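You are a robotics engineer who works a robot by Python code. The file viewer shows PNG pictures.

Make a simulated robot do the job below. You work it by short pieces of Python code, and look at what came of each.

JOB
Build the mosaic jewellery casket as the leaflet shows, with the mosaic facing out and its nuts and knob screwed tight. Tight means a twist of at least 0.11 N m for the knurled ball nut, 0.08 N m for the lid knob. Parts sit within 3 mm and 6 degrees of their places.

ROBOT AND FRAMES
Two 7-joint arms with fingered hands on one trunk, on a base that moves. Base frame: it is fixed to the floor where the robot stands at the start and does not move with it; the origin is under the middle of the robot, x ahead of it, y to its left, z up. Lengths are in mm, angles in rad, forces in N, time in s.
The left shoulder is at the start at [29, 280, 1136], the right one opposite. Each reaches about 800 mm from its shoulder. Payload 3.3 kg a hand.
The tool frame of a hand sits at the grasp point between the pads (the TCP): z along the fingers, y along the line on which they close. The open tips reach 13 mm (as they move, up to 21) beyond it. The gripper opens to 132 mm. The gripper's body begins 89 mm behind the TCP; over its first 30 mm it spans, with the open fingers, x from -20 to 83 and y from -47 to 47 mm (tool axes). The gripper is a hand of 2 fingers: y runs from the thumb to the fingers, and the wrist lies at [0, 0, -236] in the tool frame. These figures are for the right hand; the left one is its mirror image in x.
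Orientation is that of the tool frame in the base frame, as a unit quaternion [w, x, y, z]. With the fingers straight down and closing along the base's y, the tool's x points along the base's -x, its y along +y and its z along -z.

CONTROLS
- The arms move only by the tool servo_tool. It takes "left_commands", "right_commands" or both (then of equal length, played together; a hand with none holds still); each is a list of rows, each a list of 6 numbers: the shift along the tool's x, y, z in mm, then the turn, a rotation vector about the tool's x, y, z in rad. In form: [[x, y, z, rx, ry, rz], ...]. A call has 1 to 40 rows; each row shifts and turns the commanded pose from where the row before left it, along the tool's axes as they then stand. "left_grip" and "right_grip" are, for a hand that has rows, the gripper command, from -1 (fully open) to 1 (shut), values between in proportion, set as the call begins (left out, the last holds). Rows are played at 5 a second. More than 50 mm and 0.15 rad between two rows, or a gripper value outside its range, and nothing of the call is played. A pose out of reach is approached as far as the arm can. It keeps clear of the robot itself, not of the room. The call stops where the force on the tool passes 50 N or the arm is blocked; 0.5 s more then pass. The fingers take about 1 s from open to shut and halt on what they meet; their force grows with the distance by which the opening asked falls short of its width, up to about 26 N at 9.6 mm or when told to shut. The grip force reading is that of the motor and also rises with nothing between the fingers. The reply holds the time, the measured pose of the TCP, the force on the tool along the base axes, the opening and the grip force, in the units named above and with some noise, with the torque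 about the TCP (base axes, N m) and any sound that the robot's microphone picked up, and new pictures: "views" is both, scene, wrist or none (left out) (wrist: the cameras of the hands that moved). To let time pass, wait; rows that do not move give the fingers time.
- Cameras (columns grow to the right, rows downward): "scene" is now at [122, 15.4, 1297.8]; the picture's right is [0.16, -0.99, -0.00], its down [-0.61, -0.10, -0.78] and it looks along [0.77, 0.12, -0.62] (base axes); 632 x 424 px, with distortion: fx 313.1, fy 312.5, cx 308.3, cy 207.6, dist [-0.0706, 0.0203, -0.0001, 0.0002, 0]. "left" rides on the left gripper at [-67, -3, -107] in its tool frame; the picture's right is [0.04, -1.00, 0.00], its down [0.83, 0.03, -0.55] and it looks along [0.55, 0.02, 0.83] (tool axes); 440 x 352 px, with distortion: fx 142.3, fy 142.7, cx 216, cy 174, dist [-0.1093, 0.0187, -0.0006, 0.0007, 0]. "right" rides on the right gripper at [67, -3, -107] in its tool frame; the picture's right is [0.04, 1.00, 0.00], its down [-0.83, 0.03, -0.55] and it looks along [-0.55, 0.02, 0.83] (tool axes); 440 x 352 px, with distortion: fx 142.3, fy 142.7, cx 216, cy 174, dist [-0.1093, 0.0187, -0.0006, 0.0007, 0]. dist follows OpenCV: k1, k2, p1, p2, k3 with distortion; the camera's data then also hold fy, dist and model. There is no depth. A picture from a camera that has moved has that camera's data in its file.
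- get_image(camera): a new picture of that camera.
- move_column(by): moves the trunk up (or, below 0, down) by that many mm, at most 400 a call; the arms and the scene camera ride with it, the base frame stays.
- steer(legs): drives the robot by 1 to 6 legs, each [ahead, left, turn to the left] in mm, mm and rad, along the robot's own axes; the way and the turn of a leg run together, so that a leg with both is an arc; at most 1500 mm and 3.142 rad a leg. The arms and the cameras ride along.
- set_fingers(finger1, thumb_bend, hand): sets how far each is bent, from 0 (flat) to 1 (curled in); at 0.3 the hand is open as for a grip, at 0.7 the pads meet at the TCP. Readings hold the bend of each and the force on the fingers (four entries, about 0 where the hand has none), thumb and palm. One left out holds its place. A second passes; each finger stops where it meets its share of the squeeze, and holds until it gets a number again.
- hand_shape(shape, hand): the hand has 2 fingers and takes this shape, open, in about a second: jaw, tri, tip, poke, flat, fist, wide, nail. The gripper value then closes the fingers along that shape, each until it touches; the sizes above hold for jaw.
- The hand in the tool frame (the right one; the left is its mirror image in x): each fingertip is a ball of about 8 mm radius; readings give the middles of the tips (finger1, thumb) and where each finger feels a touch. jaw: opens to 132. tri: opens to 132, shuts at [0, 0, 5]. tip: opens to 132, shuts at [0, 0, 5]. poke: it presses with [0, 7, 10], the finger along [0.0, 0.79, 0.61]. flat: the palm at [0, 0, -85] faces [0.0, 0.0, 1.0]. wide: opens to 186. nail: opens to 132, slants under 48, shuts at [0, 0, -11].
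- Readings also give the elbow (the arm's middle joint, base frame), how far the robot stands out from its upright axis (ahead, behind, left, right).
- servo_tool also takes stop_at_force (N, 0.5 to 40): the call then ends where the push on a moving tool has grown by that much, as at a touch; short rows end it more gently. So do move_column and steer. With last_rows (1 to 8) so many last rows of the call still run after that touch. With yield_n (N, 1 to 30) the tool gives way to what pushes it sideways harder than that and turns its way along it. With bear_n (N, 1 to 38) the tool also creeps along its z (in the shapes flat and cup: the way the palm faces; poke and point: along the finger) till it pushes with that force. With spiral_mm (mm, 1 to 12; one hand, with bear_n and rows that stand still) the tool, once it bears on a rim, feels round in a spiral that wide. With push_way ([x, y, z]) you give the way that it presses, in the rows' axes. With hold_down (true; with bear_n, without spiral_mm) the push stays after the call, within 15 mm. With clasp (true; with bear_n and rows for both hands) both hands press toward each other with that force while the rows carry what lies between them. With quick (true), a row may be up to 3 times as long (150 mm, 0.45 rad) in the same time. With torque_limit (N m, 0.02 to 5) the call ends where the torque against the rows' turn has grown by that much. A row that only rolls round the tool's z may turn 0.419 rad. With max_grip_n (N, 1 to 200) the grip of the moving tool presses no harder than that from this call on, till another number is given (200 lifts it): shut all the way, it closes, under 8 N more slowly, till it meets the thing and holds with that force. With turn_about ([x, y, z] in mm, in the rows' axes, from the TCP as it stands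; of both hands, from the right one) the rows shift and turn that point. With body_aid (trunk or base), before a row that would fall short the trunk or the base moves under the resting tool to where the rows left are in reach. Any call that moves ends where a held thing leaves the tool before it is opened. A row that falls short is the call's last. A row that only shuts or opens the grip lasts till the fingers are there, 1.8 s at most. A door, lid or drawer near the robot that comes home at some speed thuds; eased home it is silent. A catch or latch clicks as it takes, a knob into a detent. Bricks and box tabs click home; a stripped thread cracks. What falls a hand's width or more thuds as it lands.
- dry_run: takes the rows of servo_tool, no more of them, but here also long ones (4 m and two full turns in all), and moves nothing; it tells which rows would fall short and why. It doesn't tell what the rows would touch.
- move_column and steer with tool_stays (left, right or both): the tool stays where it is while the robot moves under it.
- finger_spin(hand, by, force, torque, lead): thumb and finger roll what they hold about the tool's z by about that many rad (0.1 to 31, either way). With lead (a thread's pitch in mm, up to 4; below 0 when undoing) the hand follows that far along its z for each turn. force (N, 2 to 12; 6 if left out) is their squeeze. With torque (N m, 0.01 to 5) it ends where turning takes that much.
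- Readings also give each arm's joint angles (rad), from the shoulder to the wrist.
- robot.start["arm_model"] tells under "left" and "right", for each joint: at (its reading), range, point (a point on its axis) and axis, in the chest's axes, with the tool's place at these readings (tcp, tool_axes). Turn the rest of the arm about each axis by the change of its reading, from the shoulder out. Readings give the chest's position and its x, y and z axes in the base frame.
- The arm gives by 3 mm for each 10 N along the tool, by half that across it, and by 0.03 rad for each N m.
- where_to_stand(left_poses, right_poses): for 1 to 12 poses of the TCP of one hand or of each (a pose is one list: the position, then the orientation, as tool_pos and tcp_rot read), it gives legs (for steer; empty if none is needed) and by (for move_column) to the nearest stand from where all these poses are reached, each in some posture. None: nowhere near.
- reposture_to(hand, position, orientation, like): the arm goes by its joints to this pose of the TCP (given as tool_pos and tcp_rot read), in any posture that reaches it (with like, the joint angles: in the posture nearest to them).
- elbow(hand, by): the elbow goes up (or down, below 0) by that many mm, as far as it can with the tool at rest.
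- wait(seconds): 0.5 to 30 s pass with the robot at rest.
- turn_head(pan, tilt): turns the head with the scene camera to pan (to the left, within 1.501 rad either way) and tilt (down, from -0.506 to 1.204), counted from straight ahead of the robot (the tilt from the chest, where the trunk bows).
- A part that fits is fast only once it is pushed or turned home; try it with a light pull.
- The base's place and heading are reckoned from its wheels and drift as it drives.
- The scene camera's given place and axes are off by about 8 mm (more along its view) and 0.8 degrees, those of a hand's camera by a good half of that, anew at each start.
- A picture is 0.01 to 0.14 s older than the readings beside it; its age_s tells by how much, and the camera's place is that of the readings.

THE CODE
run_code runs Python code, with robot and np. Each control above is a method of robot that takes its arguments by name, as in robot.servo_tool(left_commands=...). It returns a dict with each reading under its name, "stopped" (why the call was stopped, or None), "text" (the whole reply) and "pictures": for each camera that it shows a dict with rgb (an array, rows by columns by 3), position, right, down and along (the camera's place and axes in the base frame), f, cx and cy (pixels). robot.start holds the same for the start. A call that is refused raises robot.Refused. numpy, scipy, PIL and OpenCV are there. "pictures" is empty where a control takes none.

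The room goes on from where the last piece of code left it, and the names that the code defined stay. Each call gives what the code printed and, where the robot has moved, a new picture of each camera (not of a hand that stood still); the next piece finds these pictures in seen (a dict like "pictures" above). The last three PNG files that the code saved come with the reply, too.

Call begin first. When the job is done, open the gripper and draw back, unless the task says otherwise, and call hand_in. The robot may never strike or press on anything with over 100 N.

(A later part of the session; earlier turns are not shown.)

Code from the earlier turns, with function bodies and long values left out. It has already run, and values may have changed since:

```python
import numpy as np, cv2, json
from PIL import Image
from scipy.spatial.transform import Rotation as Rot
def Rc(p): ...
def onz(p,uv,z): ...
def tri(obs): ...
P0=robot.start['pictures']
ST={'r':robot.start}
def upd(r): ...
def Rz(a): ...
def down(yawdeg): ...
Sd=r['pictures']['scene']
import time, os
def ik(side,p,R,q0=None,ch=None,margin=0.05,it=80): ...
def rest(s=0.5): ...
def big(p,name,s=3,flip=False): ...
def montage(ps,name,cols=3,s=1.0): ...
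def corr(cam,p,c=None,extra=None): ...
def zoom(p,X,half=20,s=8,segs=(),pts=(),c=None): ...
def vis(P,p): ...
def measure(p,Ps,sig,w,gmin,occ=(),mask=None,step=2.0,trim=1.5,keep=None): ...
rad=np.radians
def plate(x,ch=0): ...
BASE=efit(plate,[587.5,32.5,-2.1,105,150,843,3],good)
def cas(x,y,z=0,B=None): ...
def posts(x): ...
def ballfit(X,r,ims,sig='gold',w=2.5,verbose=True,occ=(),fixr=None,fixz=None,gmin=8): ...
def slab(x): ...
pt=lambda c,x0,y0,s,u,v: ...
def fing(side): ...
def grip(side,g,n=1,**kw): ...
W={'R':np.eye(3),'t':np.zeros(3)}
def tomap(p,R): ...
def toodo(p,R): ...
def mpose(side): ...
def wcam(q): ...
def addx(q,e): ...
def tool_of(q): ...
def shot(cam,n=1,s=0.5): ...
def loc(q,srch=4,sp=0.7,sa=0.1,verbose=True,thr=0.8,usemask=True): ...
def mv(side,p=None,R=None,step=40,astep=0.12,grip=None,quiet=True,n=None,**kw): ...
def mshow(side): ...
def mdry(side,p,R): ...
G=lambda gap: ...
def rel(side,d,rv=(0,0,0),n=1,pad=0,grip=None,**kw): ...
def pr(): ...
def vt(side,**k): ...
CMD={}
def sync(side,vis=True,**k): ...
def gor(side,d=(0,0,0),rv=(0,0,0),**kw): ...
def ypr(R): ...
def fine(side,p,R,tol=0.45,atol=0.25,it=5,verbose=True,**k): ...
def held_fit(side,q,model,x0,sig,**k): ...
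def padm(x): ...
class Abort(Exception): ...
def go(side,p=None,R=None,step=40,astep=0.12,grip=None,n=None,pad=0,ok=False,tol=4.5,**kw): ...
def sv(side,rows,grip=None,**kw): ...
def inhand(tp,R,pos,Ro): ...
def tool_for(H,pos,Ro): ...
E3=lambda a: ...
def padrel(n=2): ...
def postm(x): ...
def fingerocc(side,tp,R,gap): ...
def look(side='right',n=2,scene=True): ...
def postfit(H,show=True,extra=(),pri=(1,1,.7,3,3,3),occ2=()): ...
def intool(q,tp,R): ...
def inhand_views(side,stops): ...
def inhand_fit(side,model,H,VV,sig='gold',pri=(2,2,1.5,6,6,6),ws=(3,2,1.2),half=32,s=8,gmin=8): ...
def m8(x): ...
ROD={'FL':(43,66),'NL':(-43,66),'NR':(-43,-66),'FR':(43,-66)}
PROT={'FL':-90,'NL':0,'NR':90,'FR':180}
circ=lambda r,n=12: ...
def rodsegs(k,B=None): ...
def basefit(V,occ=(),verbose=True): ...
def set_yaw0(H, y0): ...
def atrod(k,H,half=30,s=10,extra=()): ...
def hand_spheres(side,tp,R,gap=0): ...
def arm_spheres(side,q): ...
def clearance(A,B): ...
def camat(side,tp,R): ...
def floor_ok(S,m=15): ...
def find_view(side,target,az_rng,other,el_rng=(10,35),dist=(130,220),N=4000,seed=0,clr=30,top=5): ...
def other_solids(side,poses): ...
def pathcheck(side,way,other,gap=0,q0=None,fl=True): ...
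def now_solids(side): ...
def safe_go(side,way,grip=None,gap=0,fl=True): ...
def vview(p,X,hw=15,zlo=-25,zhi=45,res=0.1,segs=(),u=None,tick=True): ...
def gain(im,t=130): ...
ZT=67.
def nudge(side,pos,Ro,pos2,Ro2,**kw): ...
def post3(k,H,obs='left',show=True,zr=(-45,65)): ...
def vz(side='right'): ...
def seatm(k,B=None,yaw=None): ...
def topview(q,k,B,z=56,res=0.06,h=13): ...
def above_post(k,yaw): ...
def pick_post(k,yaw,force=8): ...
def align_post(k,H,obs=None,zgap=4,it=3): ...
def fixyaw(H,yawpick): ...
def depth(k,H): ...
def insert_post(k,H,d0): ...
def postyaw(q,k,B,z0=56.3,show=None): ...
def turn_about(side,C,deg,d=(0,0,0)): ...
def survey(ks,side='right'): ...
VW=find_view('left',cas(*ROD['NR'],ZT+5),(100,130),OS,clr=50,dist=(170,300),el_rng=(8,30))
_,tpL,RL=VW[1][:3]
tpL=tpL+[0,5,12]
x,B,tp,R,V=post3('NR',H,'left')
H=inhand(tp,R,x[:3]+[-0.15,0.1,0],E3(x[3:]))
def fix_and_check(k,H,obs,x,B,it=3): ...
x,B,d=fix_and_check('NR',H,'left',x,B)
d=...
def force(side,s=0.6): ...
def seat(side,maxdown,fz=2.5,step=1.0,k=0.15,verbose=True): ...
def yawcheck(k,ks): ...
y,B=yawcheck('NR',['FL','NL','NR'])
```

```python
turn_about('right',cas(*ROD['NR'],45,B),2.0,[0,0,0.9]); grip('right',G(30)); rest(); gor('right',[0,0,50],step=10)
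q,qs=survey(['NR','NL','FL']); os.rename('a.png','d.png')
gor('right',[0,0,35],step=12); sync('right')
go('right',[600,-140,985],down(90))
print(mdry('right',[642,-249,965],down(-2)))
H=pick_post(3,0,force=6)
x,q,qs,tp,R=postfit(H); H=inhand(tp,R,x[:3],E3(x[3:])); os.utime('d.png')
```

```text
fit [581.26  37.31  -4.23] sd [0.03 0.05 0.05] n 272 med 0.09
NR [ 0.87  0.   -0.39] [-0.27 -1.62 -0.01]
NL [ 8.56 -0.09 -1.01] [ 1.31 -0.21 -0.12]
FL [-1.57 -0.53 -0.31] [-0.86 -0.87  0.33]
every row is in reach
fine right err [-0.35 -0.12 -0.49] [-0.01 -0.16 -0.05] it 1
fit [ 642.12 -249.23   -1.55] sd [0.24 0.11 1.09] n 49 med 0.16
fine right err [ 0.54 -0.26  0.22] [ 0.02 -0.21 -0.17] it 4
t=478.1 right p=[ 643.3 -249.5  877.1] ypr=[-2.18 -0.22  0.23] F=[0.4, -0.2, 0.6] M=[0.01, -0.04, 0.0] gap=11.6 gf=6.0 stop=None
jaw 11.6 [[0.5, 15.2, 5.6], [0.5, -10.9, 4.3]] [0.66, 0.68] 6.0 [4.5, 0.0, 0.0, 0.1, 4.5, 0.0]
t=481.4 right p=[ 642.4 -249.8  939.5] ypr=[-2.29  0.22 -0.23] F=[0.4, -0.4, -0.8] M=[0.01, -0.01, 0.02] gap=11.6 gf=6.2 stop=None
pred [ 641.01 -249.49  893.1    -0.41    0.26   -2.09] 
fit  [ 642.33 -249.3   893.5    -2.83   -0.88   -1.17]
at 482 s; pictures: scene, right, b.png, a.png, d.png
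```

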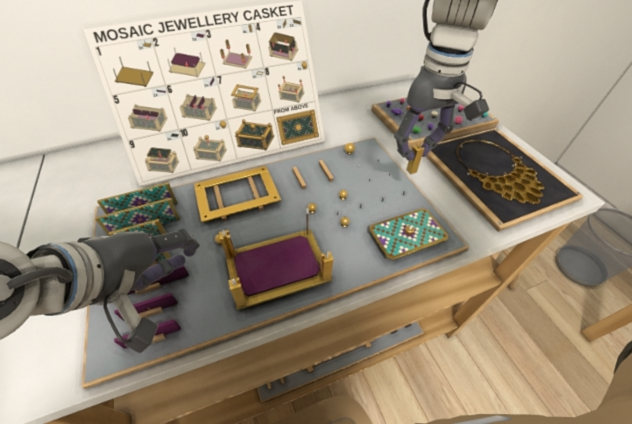

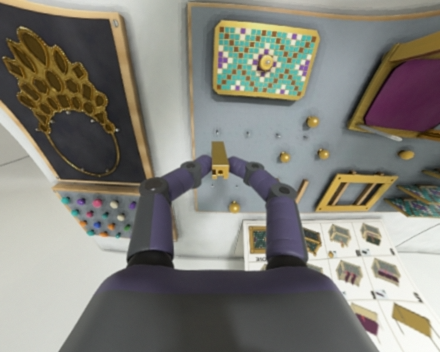

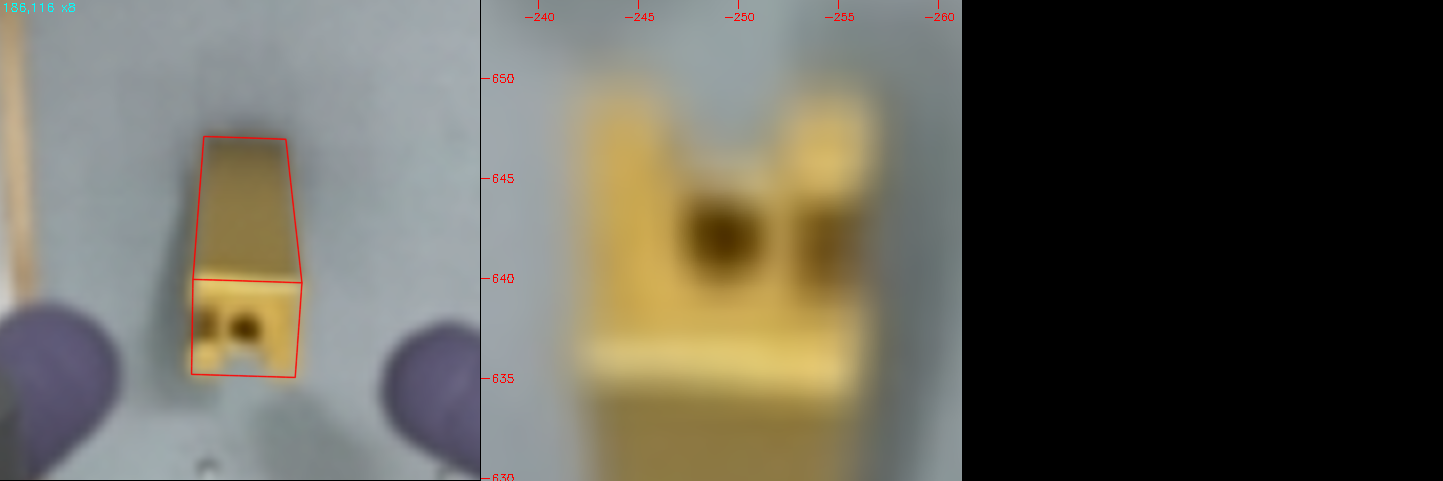

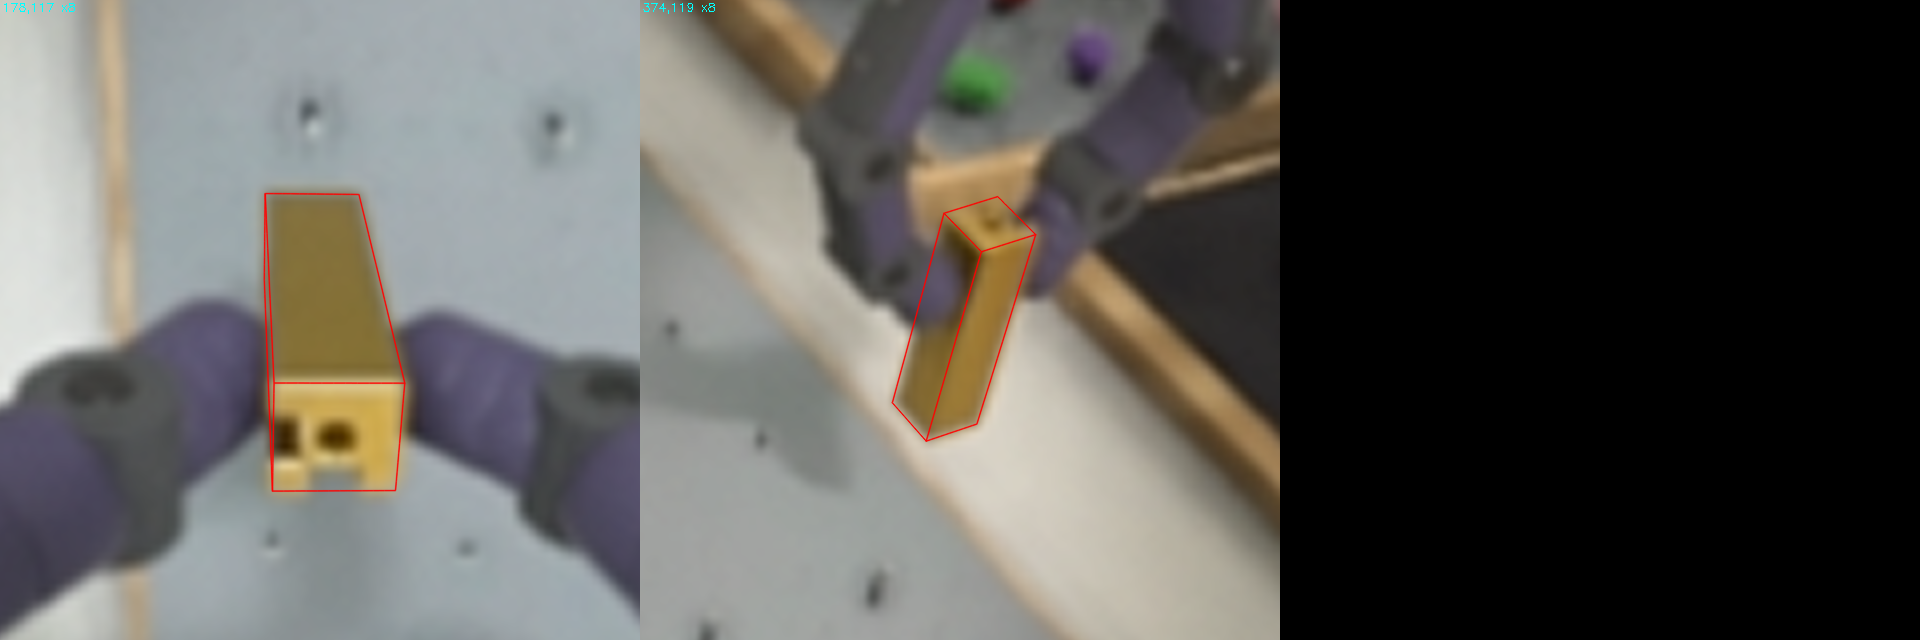

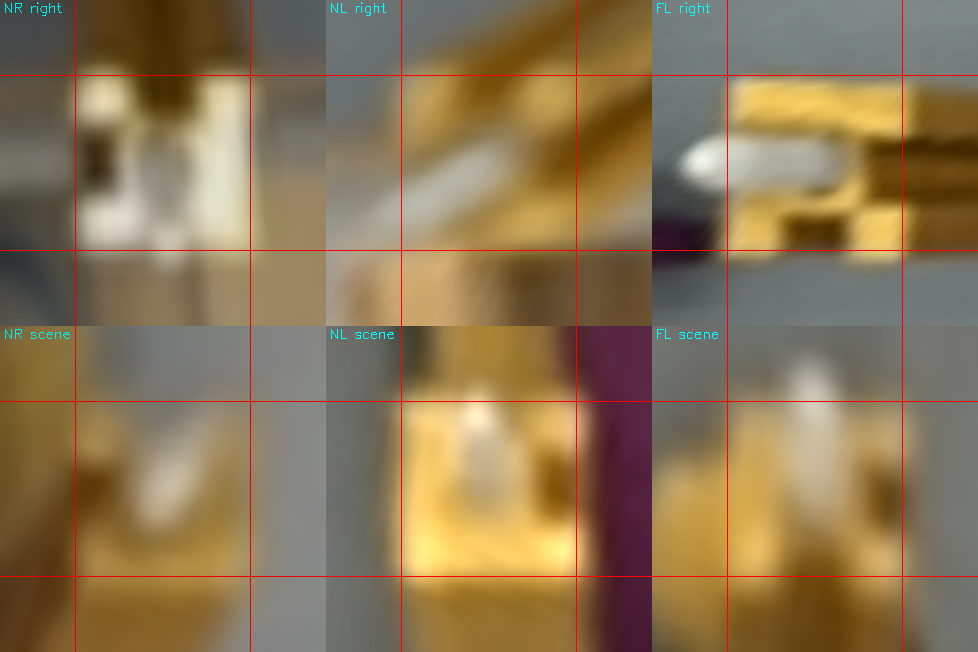

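```python
H=fixyaw(H,0)
gor('right',[0,0,45],step=12)
go('right',[625,-130,985],down(90),step=25)
k='FR'; tp_,R_=tool_for(H,cas(*ROD[k],ZT+8),Rz(rad(BASE[2]+PROT[k]))); print(tp_,ypr(R_),mdry('right',tp_,R_))
go('right',tp_+[0,0,20],R_,step=25); go('right',tp_,R_,step=10); rest(2); mshow('right')
x,B,tp,R,V=post3('FR',H,'left'); H=inhand(tp,R,x[:3],E3(x[3:]))
x,B,d=fix_and_check('FR',H,'left',x,B); mshow('right')
```

```text
[619.31 -29.31 963.92] [175.81   0.93   2.45] every row is in reach
t=492.8 right p=[620.1 -30.5 963.3] ypr=[175.43   0.79   2.49] F=[0.2, -0.5, -1.6] M=[-0.01, 0.01, -0.01] gap=11.6 gf=5.6 stop=None
base [581.12  37.55  -4.19] pred [-0.82 -0.76  6.94] [  0.09  -0.21 175.44] 
   fit [-0.52 -0.3   6.67] [ -1.27  -1.91 176.83]
base [581.18  37.54  -4.24] pred [-0.14 -0.44  2.78] [ -0.13   0.16 177.1 ] 
   fit [-0.31  0.04  2.92] [ -0.82   0.03 176.86]
base [581.2   37.58  -4.2 ] pred [ 0.62 -0.12  3.44] [  0.96   0.18 177.08] 
   fit [0.43 0.26 3.51] [  0.28   0.15 177.38]
t=496.1 right p=[618.6 -28.2 960.6] ypr=[175.87   2.81   4.6 ] F=[-0.6, 0.0, -1.0] M=[0.0, 0.02, -0.01] gap=11.6 gf=6.2 stop=None
at 496 s; pictures: scene, right, a.png
```

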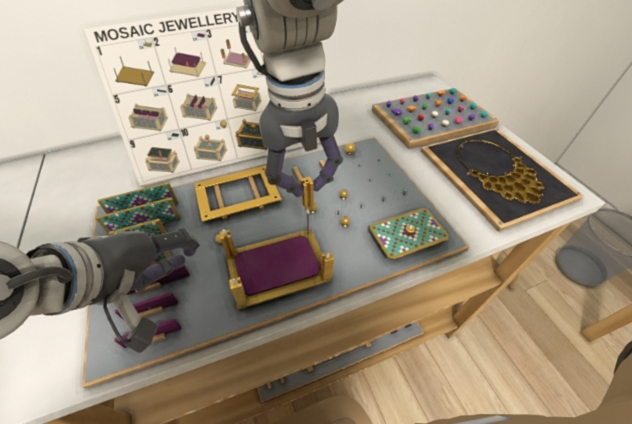

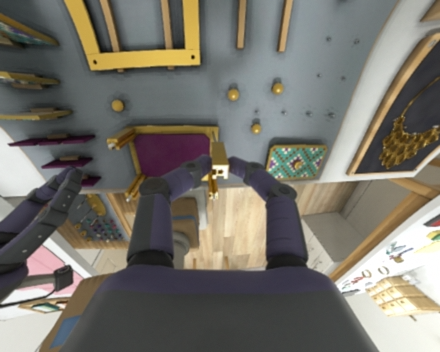

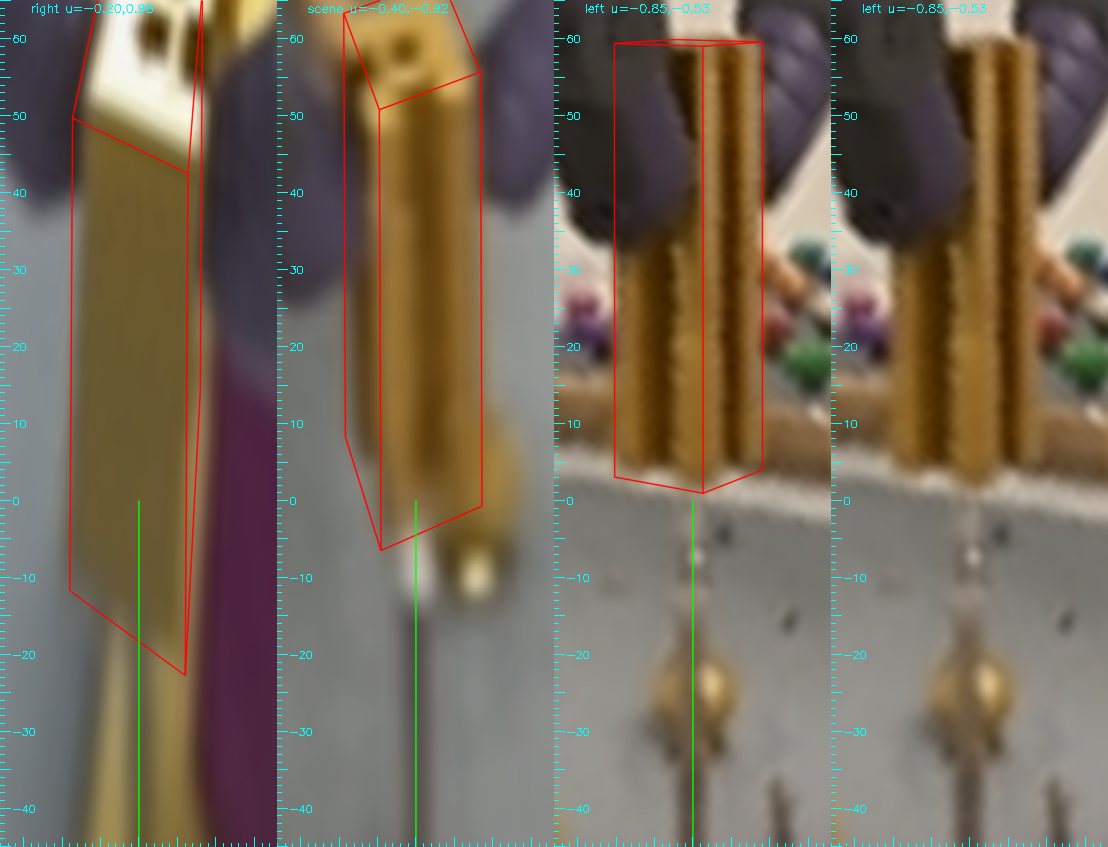

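```python
Ro=E3([0,0,0]); Rl_=Rot.from_rotvec(rad(np.array([-1.6,-0.6,0]))).as_matrix()
pb=cas(*ROD['FR'],ZT,B)+d
nudge('right',pb,Rl_,cas(*ROD['FR'],ZT+3.5,B),np.eye(3))
tp,R=vz(); print(tp+R@H[0]-cas(*ROD['FR'],ZT,B))
BASE[:3]=B[:3]
d=insert_post('FR',H,3.5)
if d[2]<-30:
    CMD['right']=vz(); seat('right',max(0,69+d[2]),fz=2.0); depth('FR',H)
y,B=yawcheck('FR',['FL','NL','NR','FR'])
```

```text
[ 0.58 -0.36  4.2 ]
t=500.3 right p=[619.5 -29.1 947.1] ypr=[175.81   2.06   3.14] F=[-0.3, 0.2, -0.5] M=[0.02, 0.03, 0.0] gap=11.6 gf=6.2 stop=None
  post bottom rel tip [-0.06  0.33 -9.36]
  post bottom rel tip [ -0.46  -0.09 -35.28]
  post bottom rel tip [  0.16  -0.21 -59.03]
   msg: stopped in row 11 (right hand): the force on the tool changed by as much as was asked; the commanded pose now lies on the row's line, as far along as the tool got
t=509.1 right p=[619.9 -29.1 888.8] ypr=[175.81   2.06   3.14] F=[0.1, -2.1, 1.3] M=[-0.02, -0.02, 0.0] gap=11.7 gf=5.8 stop=stopped in row 11 (right hand): the force on the tool changed by as much as was asked; the commanded pose now lies on the row's line, as far along as the tool got
t=509.6 right p=[619.9 -29.1 888.8] ypr=[175.81   2.06   3.14] F=[-1.4, -1.8, 1.1] M=[0.01, -0.01, 0.0] gap=11.7 gf=6.3 stop=None
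  post bottom rel tip [  0.61   0.35 -68.05]
seat: went 1.0 F [ 1.6 -0.5  1.9] gap 11.7
  post bottom rel tip [ -0.16   0.19 -68.02]
fit [580.86  37.74  -4.16] sd [0.06 0.09 0.09] n 114 med 0.12
[ 3.65 -0.44 -0.11]
at 513 s; pictures: scene, right, b.png
```

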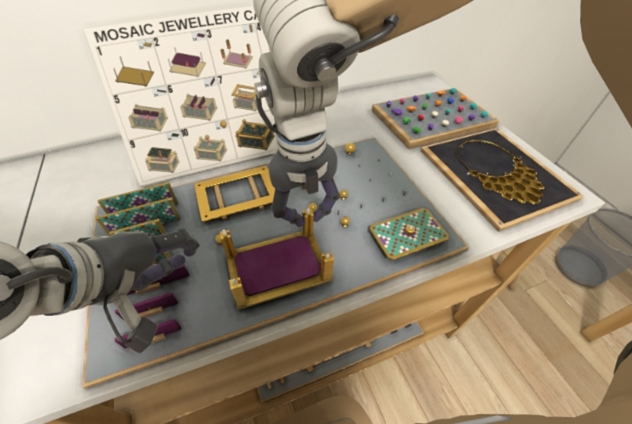

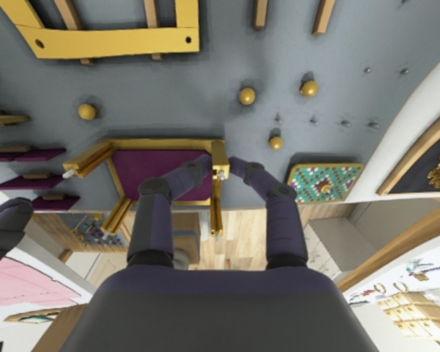

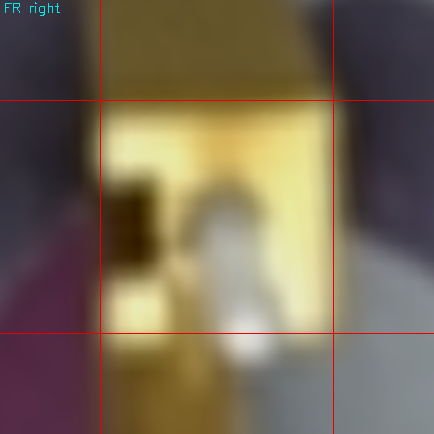

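```python
turn_about('right',cas(*ROD['FR'],45,B),-2.5,[0,0,0.5]); grip('right',G(30)); rest(); gor('right',[0,0,55],step=10)
ALLK=['FL','FR','NL','NR']
sync('left',usemask=False)
safe_go('left',[(CMD['left'][0]+[0,10,50],CMD['left'][1]),(CMD['left'][0]+[0,130,130],CMD['left'][1])])
sync('right'); ims=[]
for pos,yw in [([600,30,945],135),([581,40,940],86),([600,30,940],0)]:
    go('right',pos,down(yw),grip=-1); q,qs,tp,R,occ=look(n=3); b=basefit([q,qs],occ+[seatm(k) for k in ALLK]); BASE[:3]=b
    print({k:postyaw(q,k,BASE) for k in ALLK}); ims+=[gain(topview(q,k,BASE,56.3,0.08)) for k in ALLK]
montage(ims,'a.png',4)
```

```text
path clearance 111 floor ok True ik err 0.0
fit [581.22  37.4   -4.27] sd [0.06 0.07 0.08] n 231 med 0.09
{'FL': array([-3.14, -0.23, -0.32]), 'FR': array([ 3.12, -0.37,  0.02]), 'NL': array([ 2.89,  0.47, -0.67]), 'NR': array([ 3.87,  0.18, -1.64])}
fit [580.82  37.31  -4.2 ] sd [0.06 0.06 0.08] n 238 med 0.16
{'FL': array([-3.37, -0.23, -0.05]), 'FR': array([-1.05, -0.19,  0.51]), 'NL': array([ 1.89,  0.53, -0.1 ]), 'NR': array([-0.38, -0.22, -0.07])}
fit [580.9   37.79  -4.22] sd [0.05 0.07 0.07] n 256 med 0.17
{'FL': array([-3.04, -0.24, -0.21]), 'FR': array([-0.35, -0.27,  0.54]), 'NL': array([0.06, 0.58, 0.18]), 'NR': array([-1.07,  0.15,  0.02])}
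at 529 s; pictures: scene, right, left, a.png
```

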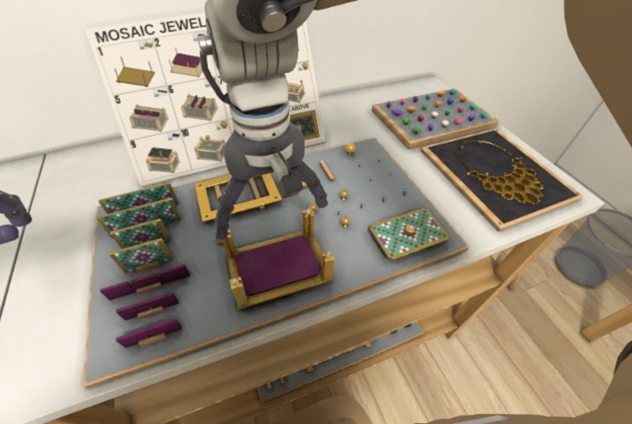

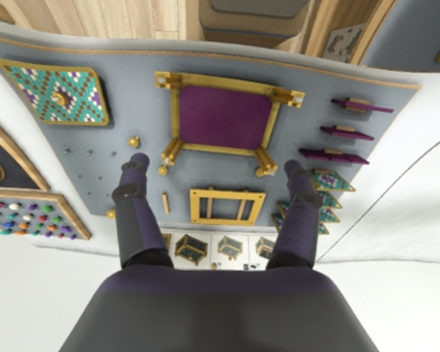

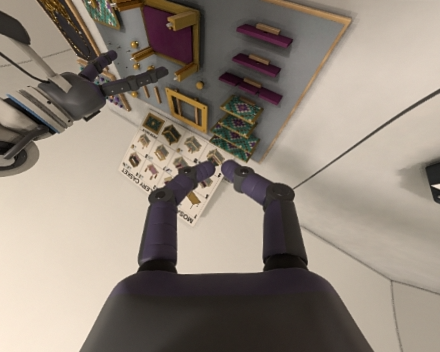

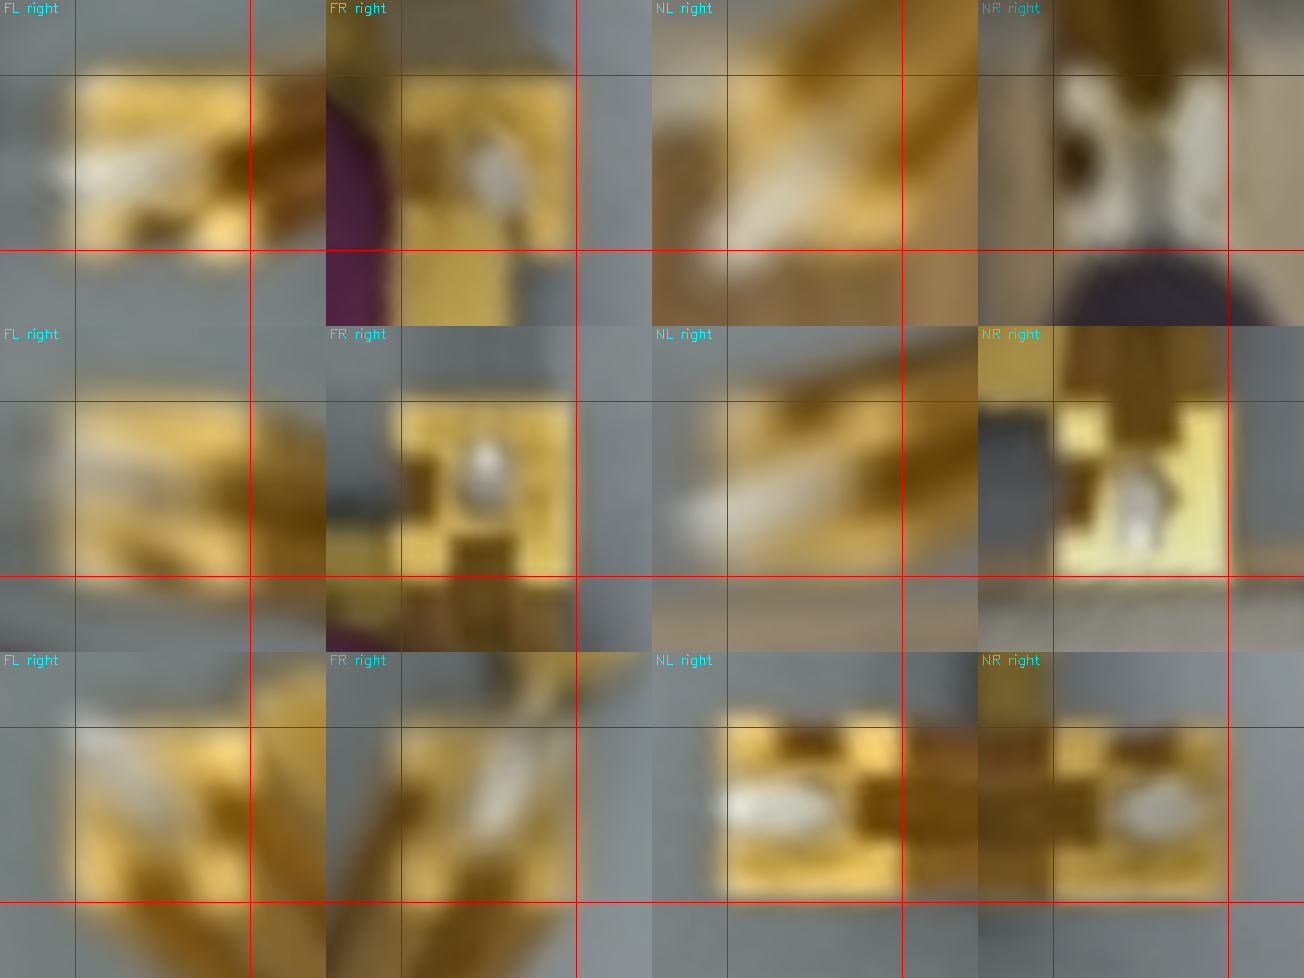

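```python
go('right',[520,-120,1010],down(45),grip=G(5))
go('right',[450,-200,1000],down(90))
qa=shot('right',2)
go('right',[430,-120,1000],down(135)); qb=shot('right',2)
upd(robot.turn_head(pan=0,tilt=1.2)); qc=shot('scene',2)
montage([cv2.resize(qa['rgb'],None,fx=2,fy=2),cv2.resize(qb['rgb'],None,fx=2,fy=2)],'a.png',2)
big(qc,'b.png',2)
```

```text
msg: right hand out of reach, approached as far as the arm can: row 2 (row 2: joint 1, 4 at its end (1 is at the shoulder); short by 7.0 mm and 0.052 rad)
short by [ 18.2 -63.8   0.5] 35.50637052625149 dt 1.5
t: 535.6
left_tool_pos: [598.2, 289.9, 1052.0]
left_tcp_rot: [0.274, 0.93, 0.106, 0.221]
left_force: [0.5, 0.9, 0.1]
left_moment: [0.02, 0.01, 0.03]
left_finger_gap: 4.9
left_grasp_force: 0.0
left_shape: jaw
left_bend: [0.69, 0.68]
left_finger forces: [0.1, 0.1, 0.0, 0.1, 0.0, 0.0]
left_fingertips: [[0.4, 9.2, 5.1], [0.2, -10.9, 4.4]]
left_joint angles: [2.423, 0.916, -1.833, 2.391, -0.939, 0.099, 1.868]
left_elbow: [384.4, 624.2, 1276.4]
right_tool_pos: [448.2, -183.8, 1000.5]
right_tcp_rot: [0.0, 0.763, -0.646, 0.0]
right_force: [-0.5, 0.5, -0.6]
right_moment: [-0.01, 0.02, 0.0]
right_finger_gap: 6.3
right_grasp_force: 0.0
right_shape: jaw
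right_bend: [0.69, 0.67]
right_finger forces: [0.0, 0.0, 0.0, 0.1, 0.0, 0.0]
right_fingertips: [[-0.1, 9.6, 5.4], [-0.6, -12.0, 4.4]]
right_joint angles: [2.964, 0.82, -2.379, 2.52, -1.089, 0.719, -0.223]
right_elbow: [305.5, -351.2, 1341.9]
right hand out of reach, approached as far as the arm can: row 2 (row 2: joint 1, 4 at its end (1 is at the shoulder); short by 7.0 mm and 0.052 rad)
right joints allow a turn about the tool's z of: [3.142, -2.793]
trunk travel left (down, up): [-421.0, 340.0]
robot x, y, heading: [210.8, 129.4, -0.005]
stands out: [400.0, 311.0, 560.0, 553.0]
chest position: [225.1, 127.4, 1138.5]
chest axes: [[0.9989, -0.0026, -0.0463], [0.0026, 1.0, 0.0001], [0.0463, -0.0002, 0.9989]]
head pan, tilt: [-0.4, 0.85]
Traceback (most recent call last):
  File "code71", line 5, in <module>
    go('right',[430,-120,1000],down(135)); qb=shot('right',2)
    ~~^^^^^^^^^^^^^^^^^^^^^^^^^^^^^^^^^^^
  File "code33", line 28, in go
    if not ok: print(r['text']); raise Abort('short')
                                 ^^^^^^^^^^^^^^^^^^^^
Abort: short
at 536 s; pictures: scene, right
```

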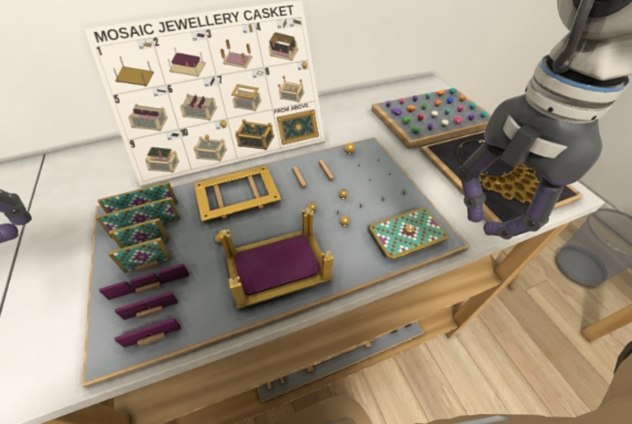

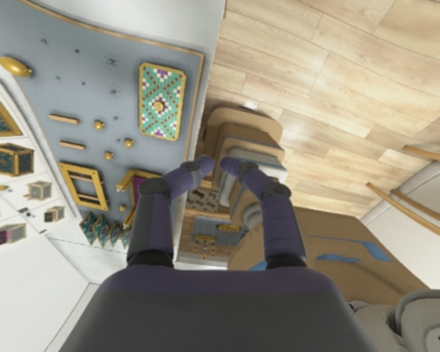

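```python
CMD['right']=mpose('right')
A_=corr('scene',Sd); B_=corr('left',P0['left']); C_=corr('right',P0['right']); D_=corr('scene',P0['scene'])
montage([zoom(A_,None,(160,60),4,c=(325,235)),zoom(C_,None,(80,40),8,c=(225,95)),zoom(B_,None,(80,40),8,c=(235,115))],'a.png',1)
```

```text
at 536 s; pictures: a.png
```

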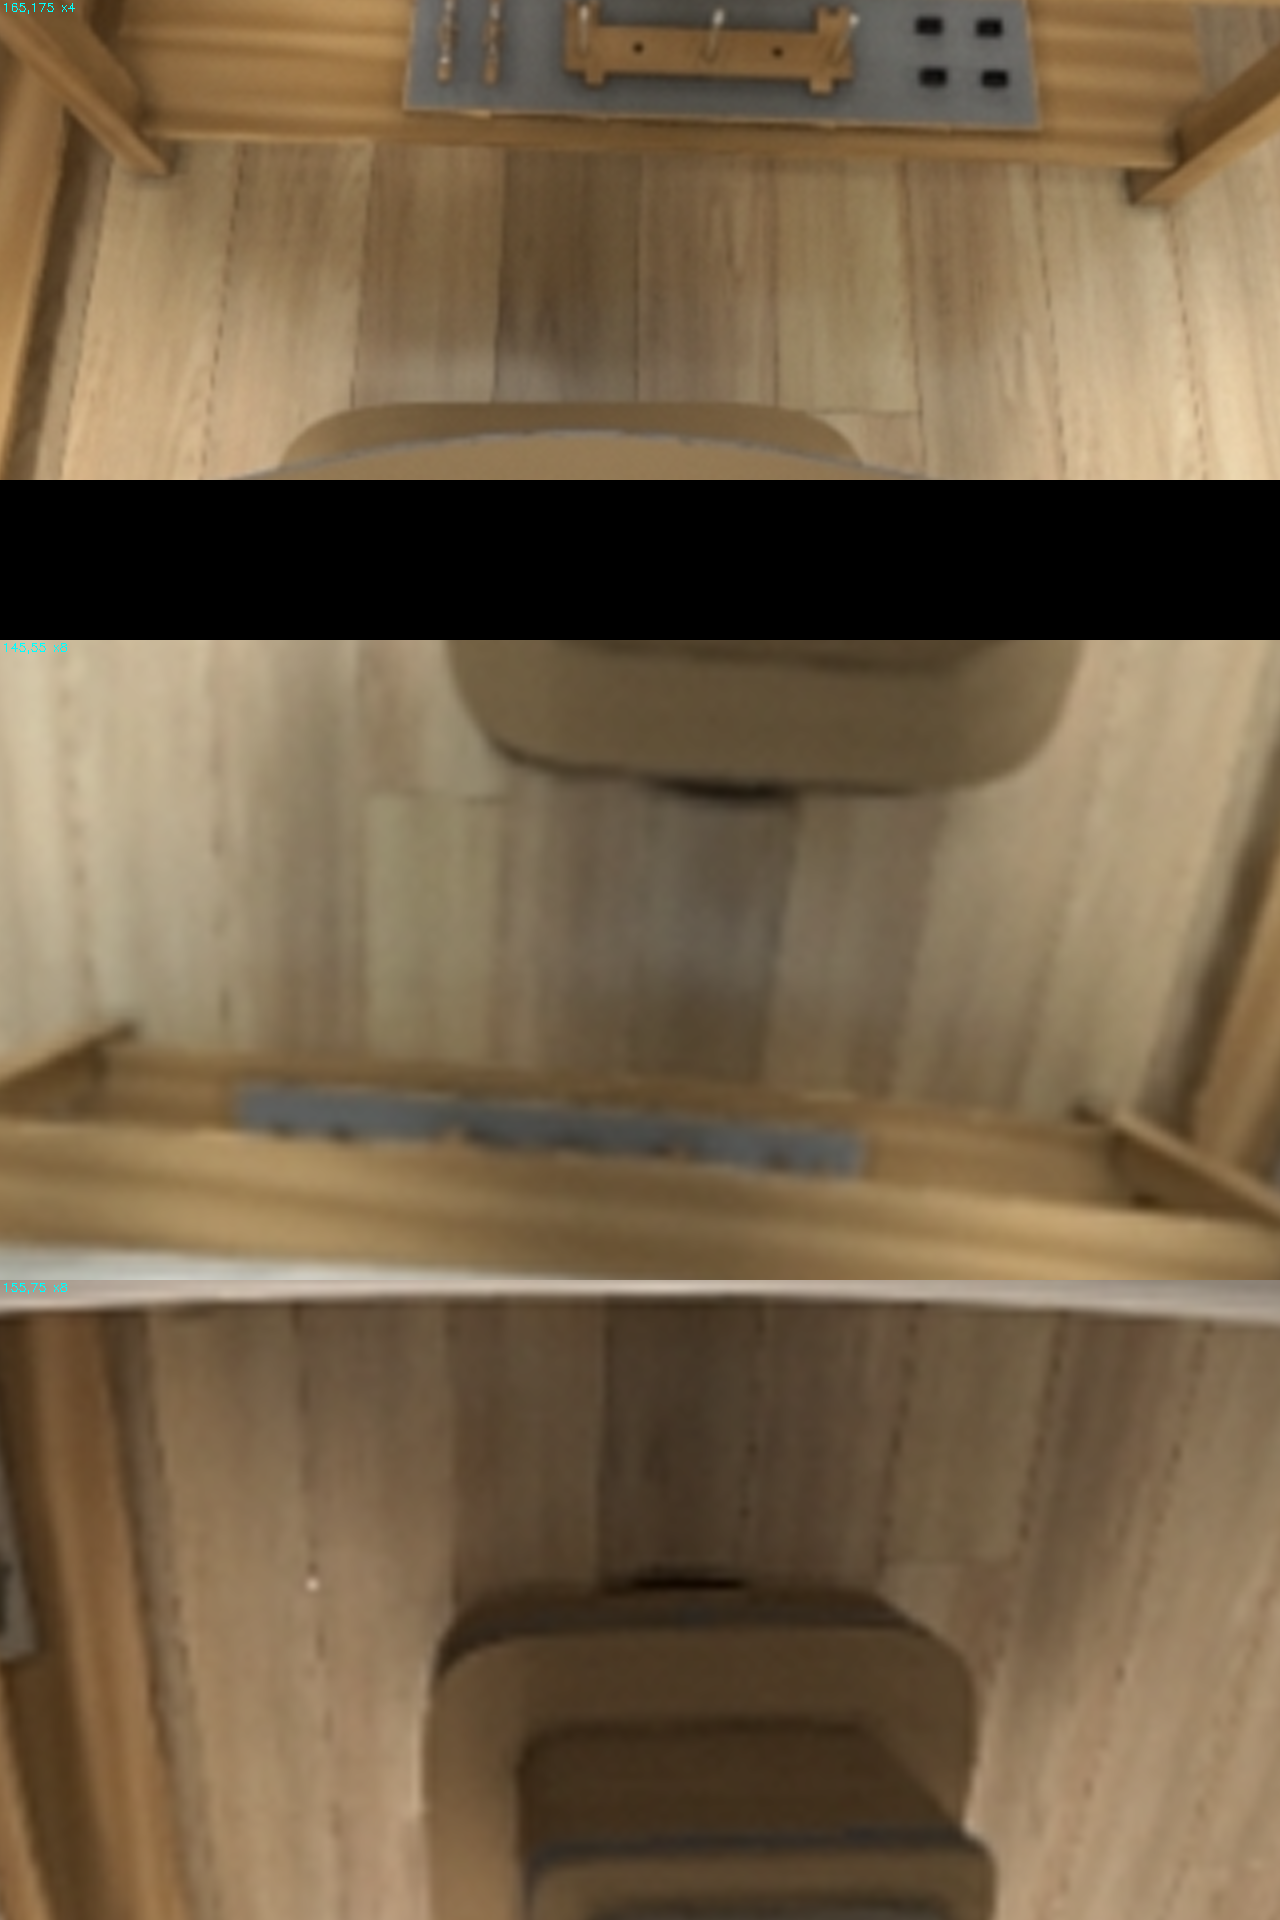

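```python
print('mat corner L',tri([(A_,(165+403/4,175+107/4)),(C_,(145+868/8,55+(1133-640)/8))]))
print('mat corner R',tri([(A_,(165+1042/4,175+128/4)),(C_,(145+238/8,55+(1086-640)/8))]))
print('shelf R',tri([(A_,(165+1175/4,175+168/4)),(C_,(145+100/8,55+(1045-640)/8))]))
print('shelf L',tri([(A_,(165+143/4,175+136/4)),(C_,(145+1105/8,55+(1125-640)/8))]))
print('feet',onz(A_,[(165+165/4,175+175/4),(165+1140/4,175+203/4)],0))
for z in (60,100,150,200,250): print(z,onz(A_,[(165+600/4,175+403/4)],z),onz(C_,[(145+850/8,55+(790-640)/8)],z),onz(B_,[(155+700/8,75+(1583-1280)/8),(155+700/8,75+(1627-1280)/8)],z))
```

```text
mat corner L (array([540.3 , 157.2 , 144.26]), [array([0.23, 0.16]), array([0.11, 0.09])])
mat corner R (array([ 522.62, -452.96,  137.78]), [array([-0.52, -0.28]), array([-0.25, -0.17])])
shelf R (array([ 491.86, -593.95,  106.96]), [array([-0.39, -0.19]), array([-0.19, -0.12])])
shelf L (array([523.71, 414.13, 104.6 ]), [array([1.12, 0.71]), array([0.51, 0.37])])
feet [[ 522.35  428.06    0.  ]
 [ 489.38 -606.18    0.  ]]
60 [[273.98 -28.82  60.  ]] [[249.01 110.54  60.  ]] [[265.05 -13.12  60.  ]
 [223.98 -15.13  60.  ]]
100 [[267.76 -27.77 100.  ]] [[251.18 102.07 100.  ]] [[272.67  -6.21 100.  ]
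 [233.06  -8.14 100.  ]]
150 [[259.99 -26.45 150.  ]] [[253.88  91.48 150.  ]] [[282.21   2.44 150.  ]
 [244.41   0.6  150.  ]]
200 [[252.22 -25.13 200.  ]] [[256.59  80.9  200.  ]] [[291.74  11.09 200.  ]
 [255.76   9.33 200.  ]]
250 [[244.46 -23.81 250.  ]] [[259.29  70.32 250.  ]] [[301.28  19.73 250.  ]
 [267.11  18.06 250.  ]]
at 536 s; pictures: none, as the robot has not moved
```

```python
go('right',[480,-200,1010],down(90))
def relocate():
    A=[];Bm=[];Rs=[]
    for pan,tilt in [(0,0.6),(0.2,0.75)]:
        upd(robot.turn_head(pan=pan,tilt=tilt)); q=shot('scene',2)
        q1=loc(q,srch=12,sp=8,sa=0.6,verbose=False); q2=loc(q1,srch=3,sp=2,sa=0.2)
        dR=Rc(q2).T@Rc(q); C=np.array([650,30,860.]); A.append(C); Bm.append(q2['position']+dR@(C-q['position'])); Rs.append(Rot.from_matrix(dR).as_rotvec())
    yaw=np.mean([r[2] for r in Rs]); d=np.mean(Bm,0)-A[0]; print('shift',np.array(Bm)-A[0],'rot',np.degrees(Rs)); d[2]=0
    dR=Rz(yaw); W['R']=dR@W['R']; W['t']=dR@(W['t']-A[0])+A[0]+d
    for s in('left','right'): CMD[s]=mpose(s)
    print('W',W['t'],np.degrees(np.arctan2(W['R'][1,0],W['R'][0,0])),'base in map',W['R']@np.r_[ST['r']['robot x, y, heading'][:2],0]+W['t'],ST['r']['robot x, y, heading'])
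r=upd(robot.steer(legs=[[0,-190,0],[0,0,-0.03]])); print(r['stopped'],r['robot x, y, heading'])
relocate()
```

```text
None [217.7, -64.3, -0.043]
loc scene 23 d [0.01 0.02 0.03] [-0.  0. -0.] med 0.05
loc scene 22 d [0. 0. 0.] [-0.  0. -0.] med 0.05
shift [[-1.32  1.    1.14]
 [-1.44  0.81  0.89]] rot [[-0.03  0.17  0.04]
 [-0.04  0.14  0.01]]
W [-1.37  0.66  0.  ] 0.02144507397837212 base in map [216.35 -63.16   0.  ] [217.7, -63.9, -0.043]
at 542 s; pictures: scene, right, left
```

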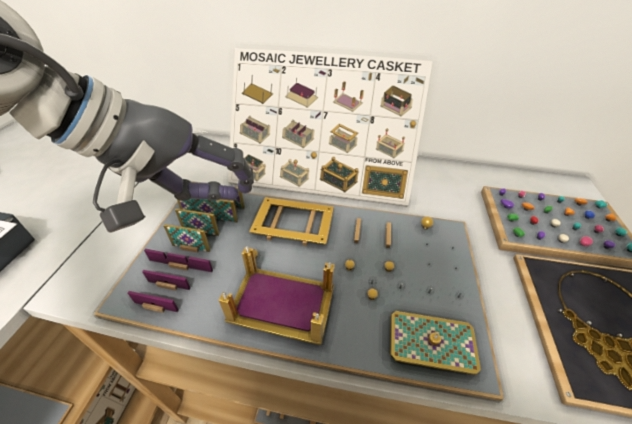

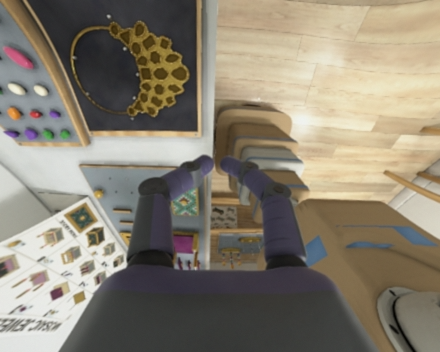

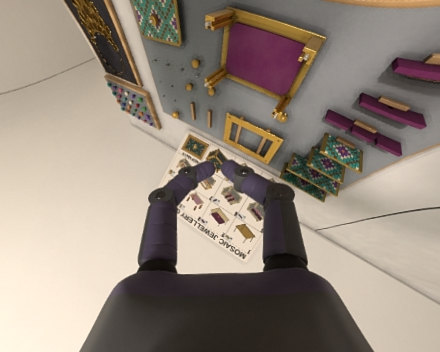

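```python
q0=[1.95,-0.09,-1.75,1.48,-1.39,0.35,0.01]
for n,p,y in [('P4',[796,229,880],88),('P4up',[796,229,960],88),('P1',[670,234,880],88),('far',cas(43,0,49),266),('farup',cas(43,0,115),266),('far-',cas(43,0,49),-94),('near',cas(-43,0,49),86),('L',cas(0,66,115),-4),('R',cas(0,-66,115),176),('R',cas(0,-66,49),176),('div',[545,238,860],88),('frame',[767,55,849],88)]:
    qs_=list(q0); qs_[6]=rad(y-90)-0.3
    qq,e,el=ik('left',*toodo(p,down(y)),qs_,margin=0.01); print(n,round(e,1),qq,el)
sync('left',usemask=False)
PV=[]
safe_go('left',[([620,200,1020],down(120))],grip=-1)
for pos,R in [([690,225,960],down(88)),([765,225,960],down(88)),([720,230,960],down(178)),([700,232,960],down(-2))]:
    print(mdry('left',pos,R)); 
    if abs(ypr(R)[0]+2)<1: go('left',[700,232,960],down(88))
    go('left',pos,R); PV.append(loc(shot('left',3)))
upd(robot.turn_head(pan=0.5,tilt=0.7)); 
montage([cv2.resize(v['rgb'][:200,60:380],None,fx=3,fy=3,interpolation=cv2.INTER_CUBIC) for v in PV],'a.png',2)
```

```text
P4 27.6 [ 1.88  0.13 -2.56  0.66 -0.98  0.9  -0.85] [ 542.14  200.12 1161.48]
P4up 41.7 [ 2.06  0.14 -2.56  0.75 -1.06  0.98 -0.86] [ 533.74  202.28 1213.28]
P1 0.0 [ 1.92  0.59 -1.95  1.45 -1.4   0.28 -0.73] [ 503.27  346.86 1208.53]
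far 0.0 [ 1.9   0.13 -1.79  1.49 -1.41  0.3   2.89] [ 532.77  215.47 1218.13]
farup 0.0 [ 2.08  0.11 -1.8   1.45 -1.46  0.48  2.85] [ 515.34  210.69 1265.  ]
far- 0.1 [ 2.32 -0.1  -2.53  1.66 -0.49  0.63 -2.99] [ 482.41  161.96 1310.63]
near 0.0 [ 1.88  0.23 -1.65  1.97 -1.46  0.23  0.14] [ 532.66  242.8  1213.73]
L 0.0 [ 2.11  0.39 -1.76  1.84 -1.46  0.44 -1.74] [ 502.83  292.07 1267.68]
R 0.0 [ 2.07 -0.03 -1.7   1.51 -1.46  0.47  1.5 ] [ 510.73  168.21 1265.72]
R 0.0 [ 1.89 -0.03 -1.72  1.54 -1.43  0.28  1.54] [ 529.31  168.95 1216.47]
div 0.1 [ 1.87  0.89 -1.8   2.17 -1.45  0.12 -0.3 ] [ 457.99  417.19 1186.2 ]
frame 19.7 [ 1.85 -0.17 -2.56  0.74 -0.82  0.88 -0.39] [ 525.14  114.97 1152.44]
path clearance 415 floor ok True ik err 0.0
every row is in reach
loc left 2 d [ 0.19 -0.82 -0.85] [ 0.02  0.04 -0.05] med 0.05
left hand would fall short: row 2 (row 2: joint 3 at its end (1 is at the shoulder); short by 14.0 mm and 0.0 rad; another posture of the arm reaches the last pose; with body_aid the robot looks for a place from which the rows are in reach)
   msg: left hand out of reach, approached as far as the arm can: row 2 (row 2: joint 3 at its end (1 is at the shoulder); short by 14.0 mm and 0.0 rad)
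short by [-13.75  -2.36  -1.3 ] 0.13786720415175277 dt 1.6999999999999318
t: 549.4
left_tool_pos: [752.7, 221.7, 958.7]
left_tcp_rot: [0.0, -0.695, 0.719, 0.001]
left_force: [0.8, 0.3, -0.1]
left_moment: [-0.03, -0.03, -0.02]
left_finger_gap: 132.0
left_grasp_force: 0.1
left_shape: jaw
left_bend: [0.3, 0.3]
left_finger forces: [0.1, 0.0, 0.0, 0.0, 0.0, 0.0]
left_fingertips: [[-0.2, 74.1, 6.3], [-0.1, -75.3, 4.7]]
left_joint angles: [2.021, 0.091, -2.512, 0.607, -1.41, 0.955, -1.168]
left_elbow: [530.7, 216.1, 1232.4]
left hand out of reach, approached as far as the arm can: row 2 (row 2: joint 3 at its end (1 is at the shoulder); short by 14.0 mm and 0.0 rad)
right_tool_pos: [468.4, -401.6, 1010.6]
right_tcp_rot: [-0.001, -0.694, 0.72, 0.002]
right_force: [0.1, 0.7, -0.6]
right_moment: [0.0, 0.04, 0.03]
right_finger_gap: 6.3
right_grasp_force: 0.1
right_shape: jaw
right_bend: [0.69, 0.67]
right_finger forces: [0.0, 0.1, 0.0, 0.0, 0.0, 0.0]
right_fingertips: [[-0.1, 9.6, 5.4], [-0.6, -12.0, 4.4]]
right_joint angles: [2.862, 0.846, -2.332, 2.36, -1.25, 0.712, -0.246]
right_elbow: [308.5, -550.3, 1329.5]
left joints allow a turn about the tool's z of: [1.92, -4.189]
trunk travel left (down, up): [-421.0, 340.0]
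robot x, y, heading: [217.7, -63.9, -0.043]
stands out: [614.0, 311.0, 397.0, 558.0]
chest position: [225.5, -63.2, 1139.9]
chest axes: [[0.9981, -0.0386, -0.0473], [0.0387, 0.9992, 0.0007], [0.0472, -0.0025, 0.9989]]
head pan, tilt: [0.202, 0.749]
Traceback (most recent call last):
  File "code75", line 12, in <module>
    go('left',pos,R); PV.append(loc(shot('left',3)))
    ~~^^^^^^^^^^^^^^
  File "code33", line 28, in go
    if not ok: print(r['text']); raise Abort('short')
                                 ^^^^^^^^^^^^^^^^^^^^
Abort: short
at 549 s; pictures: scene, left
```

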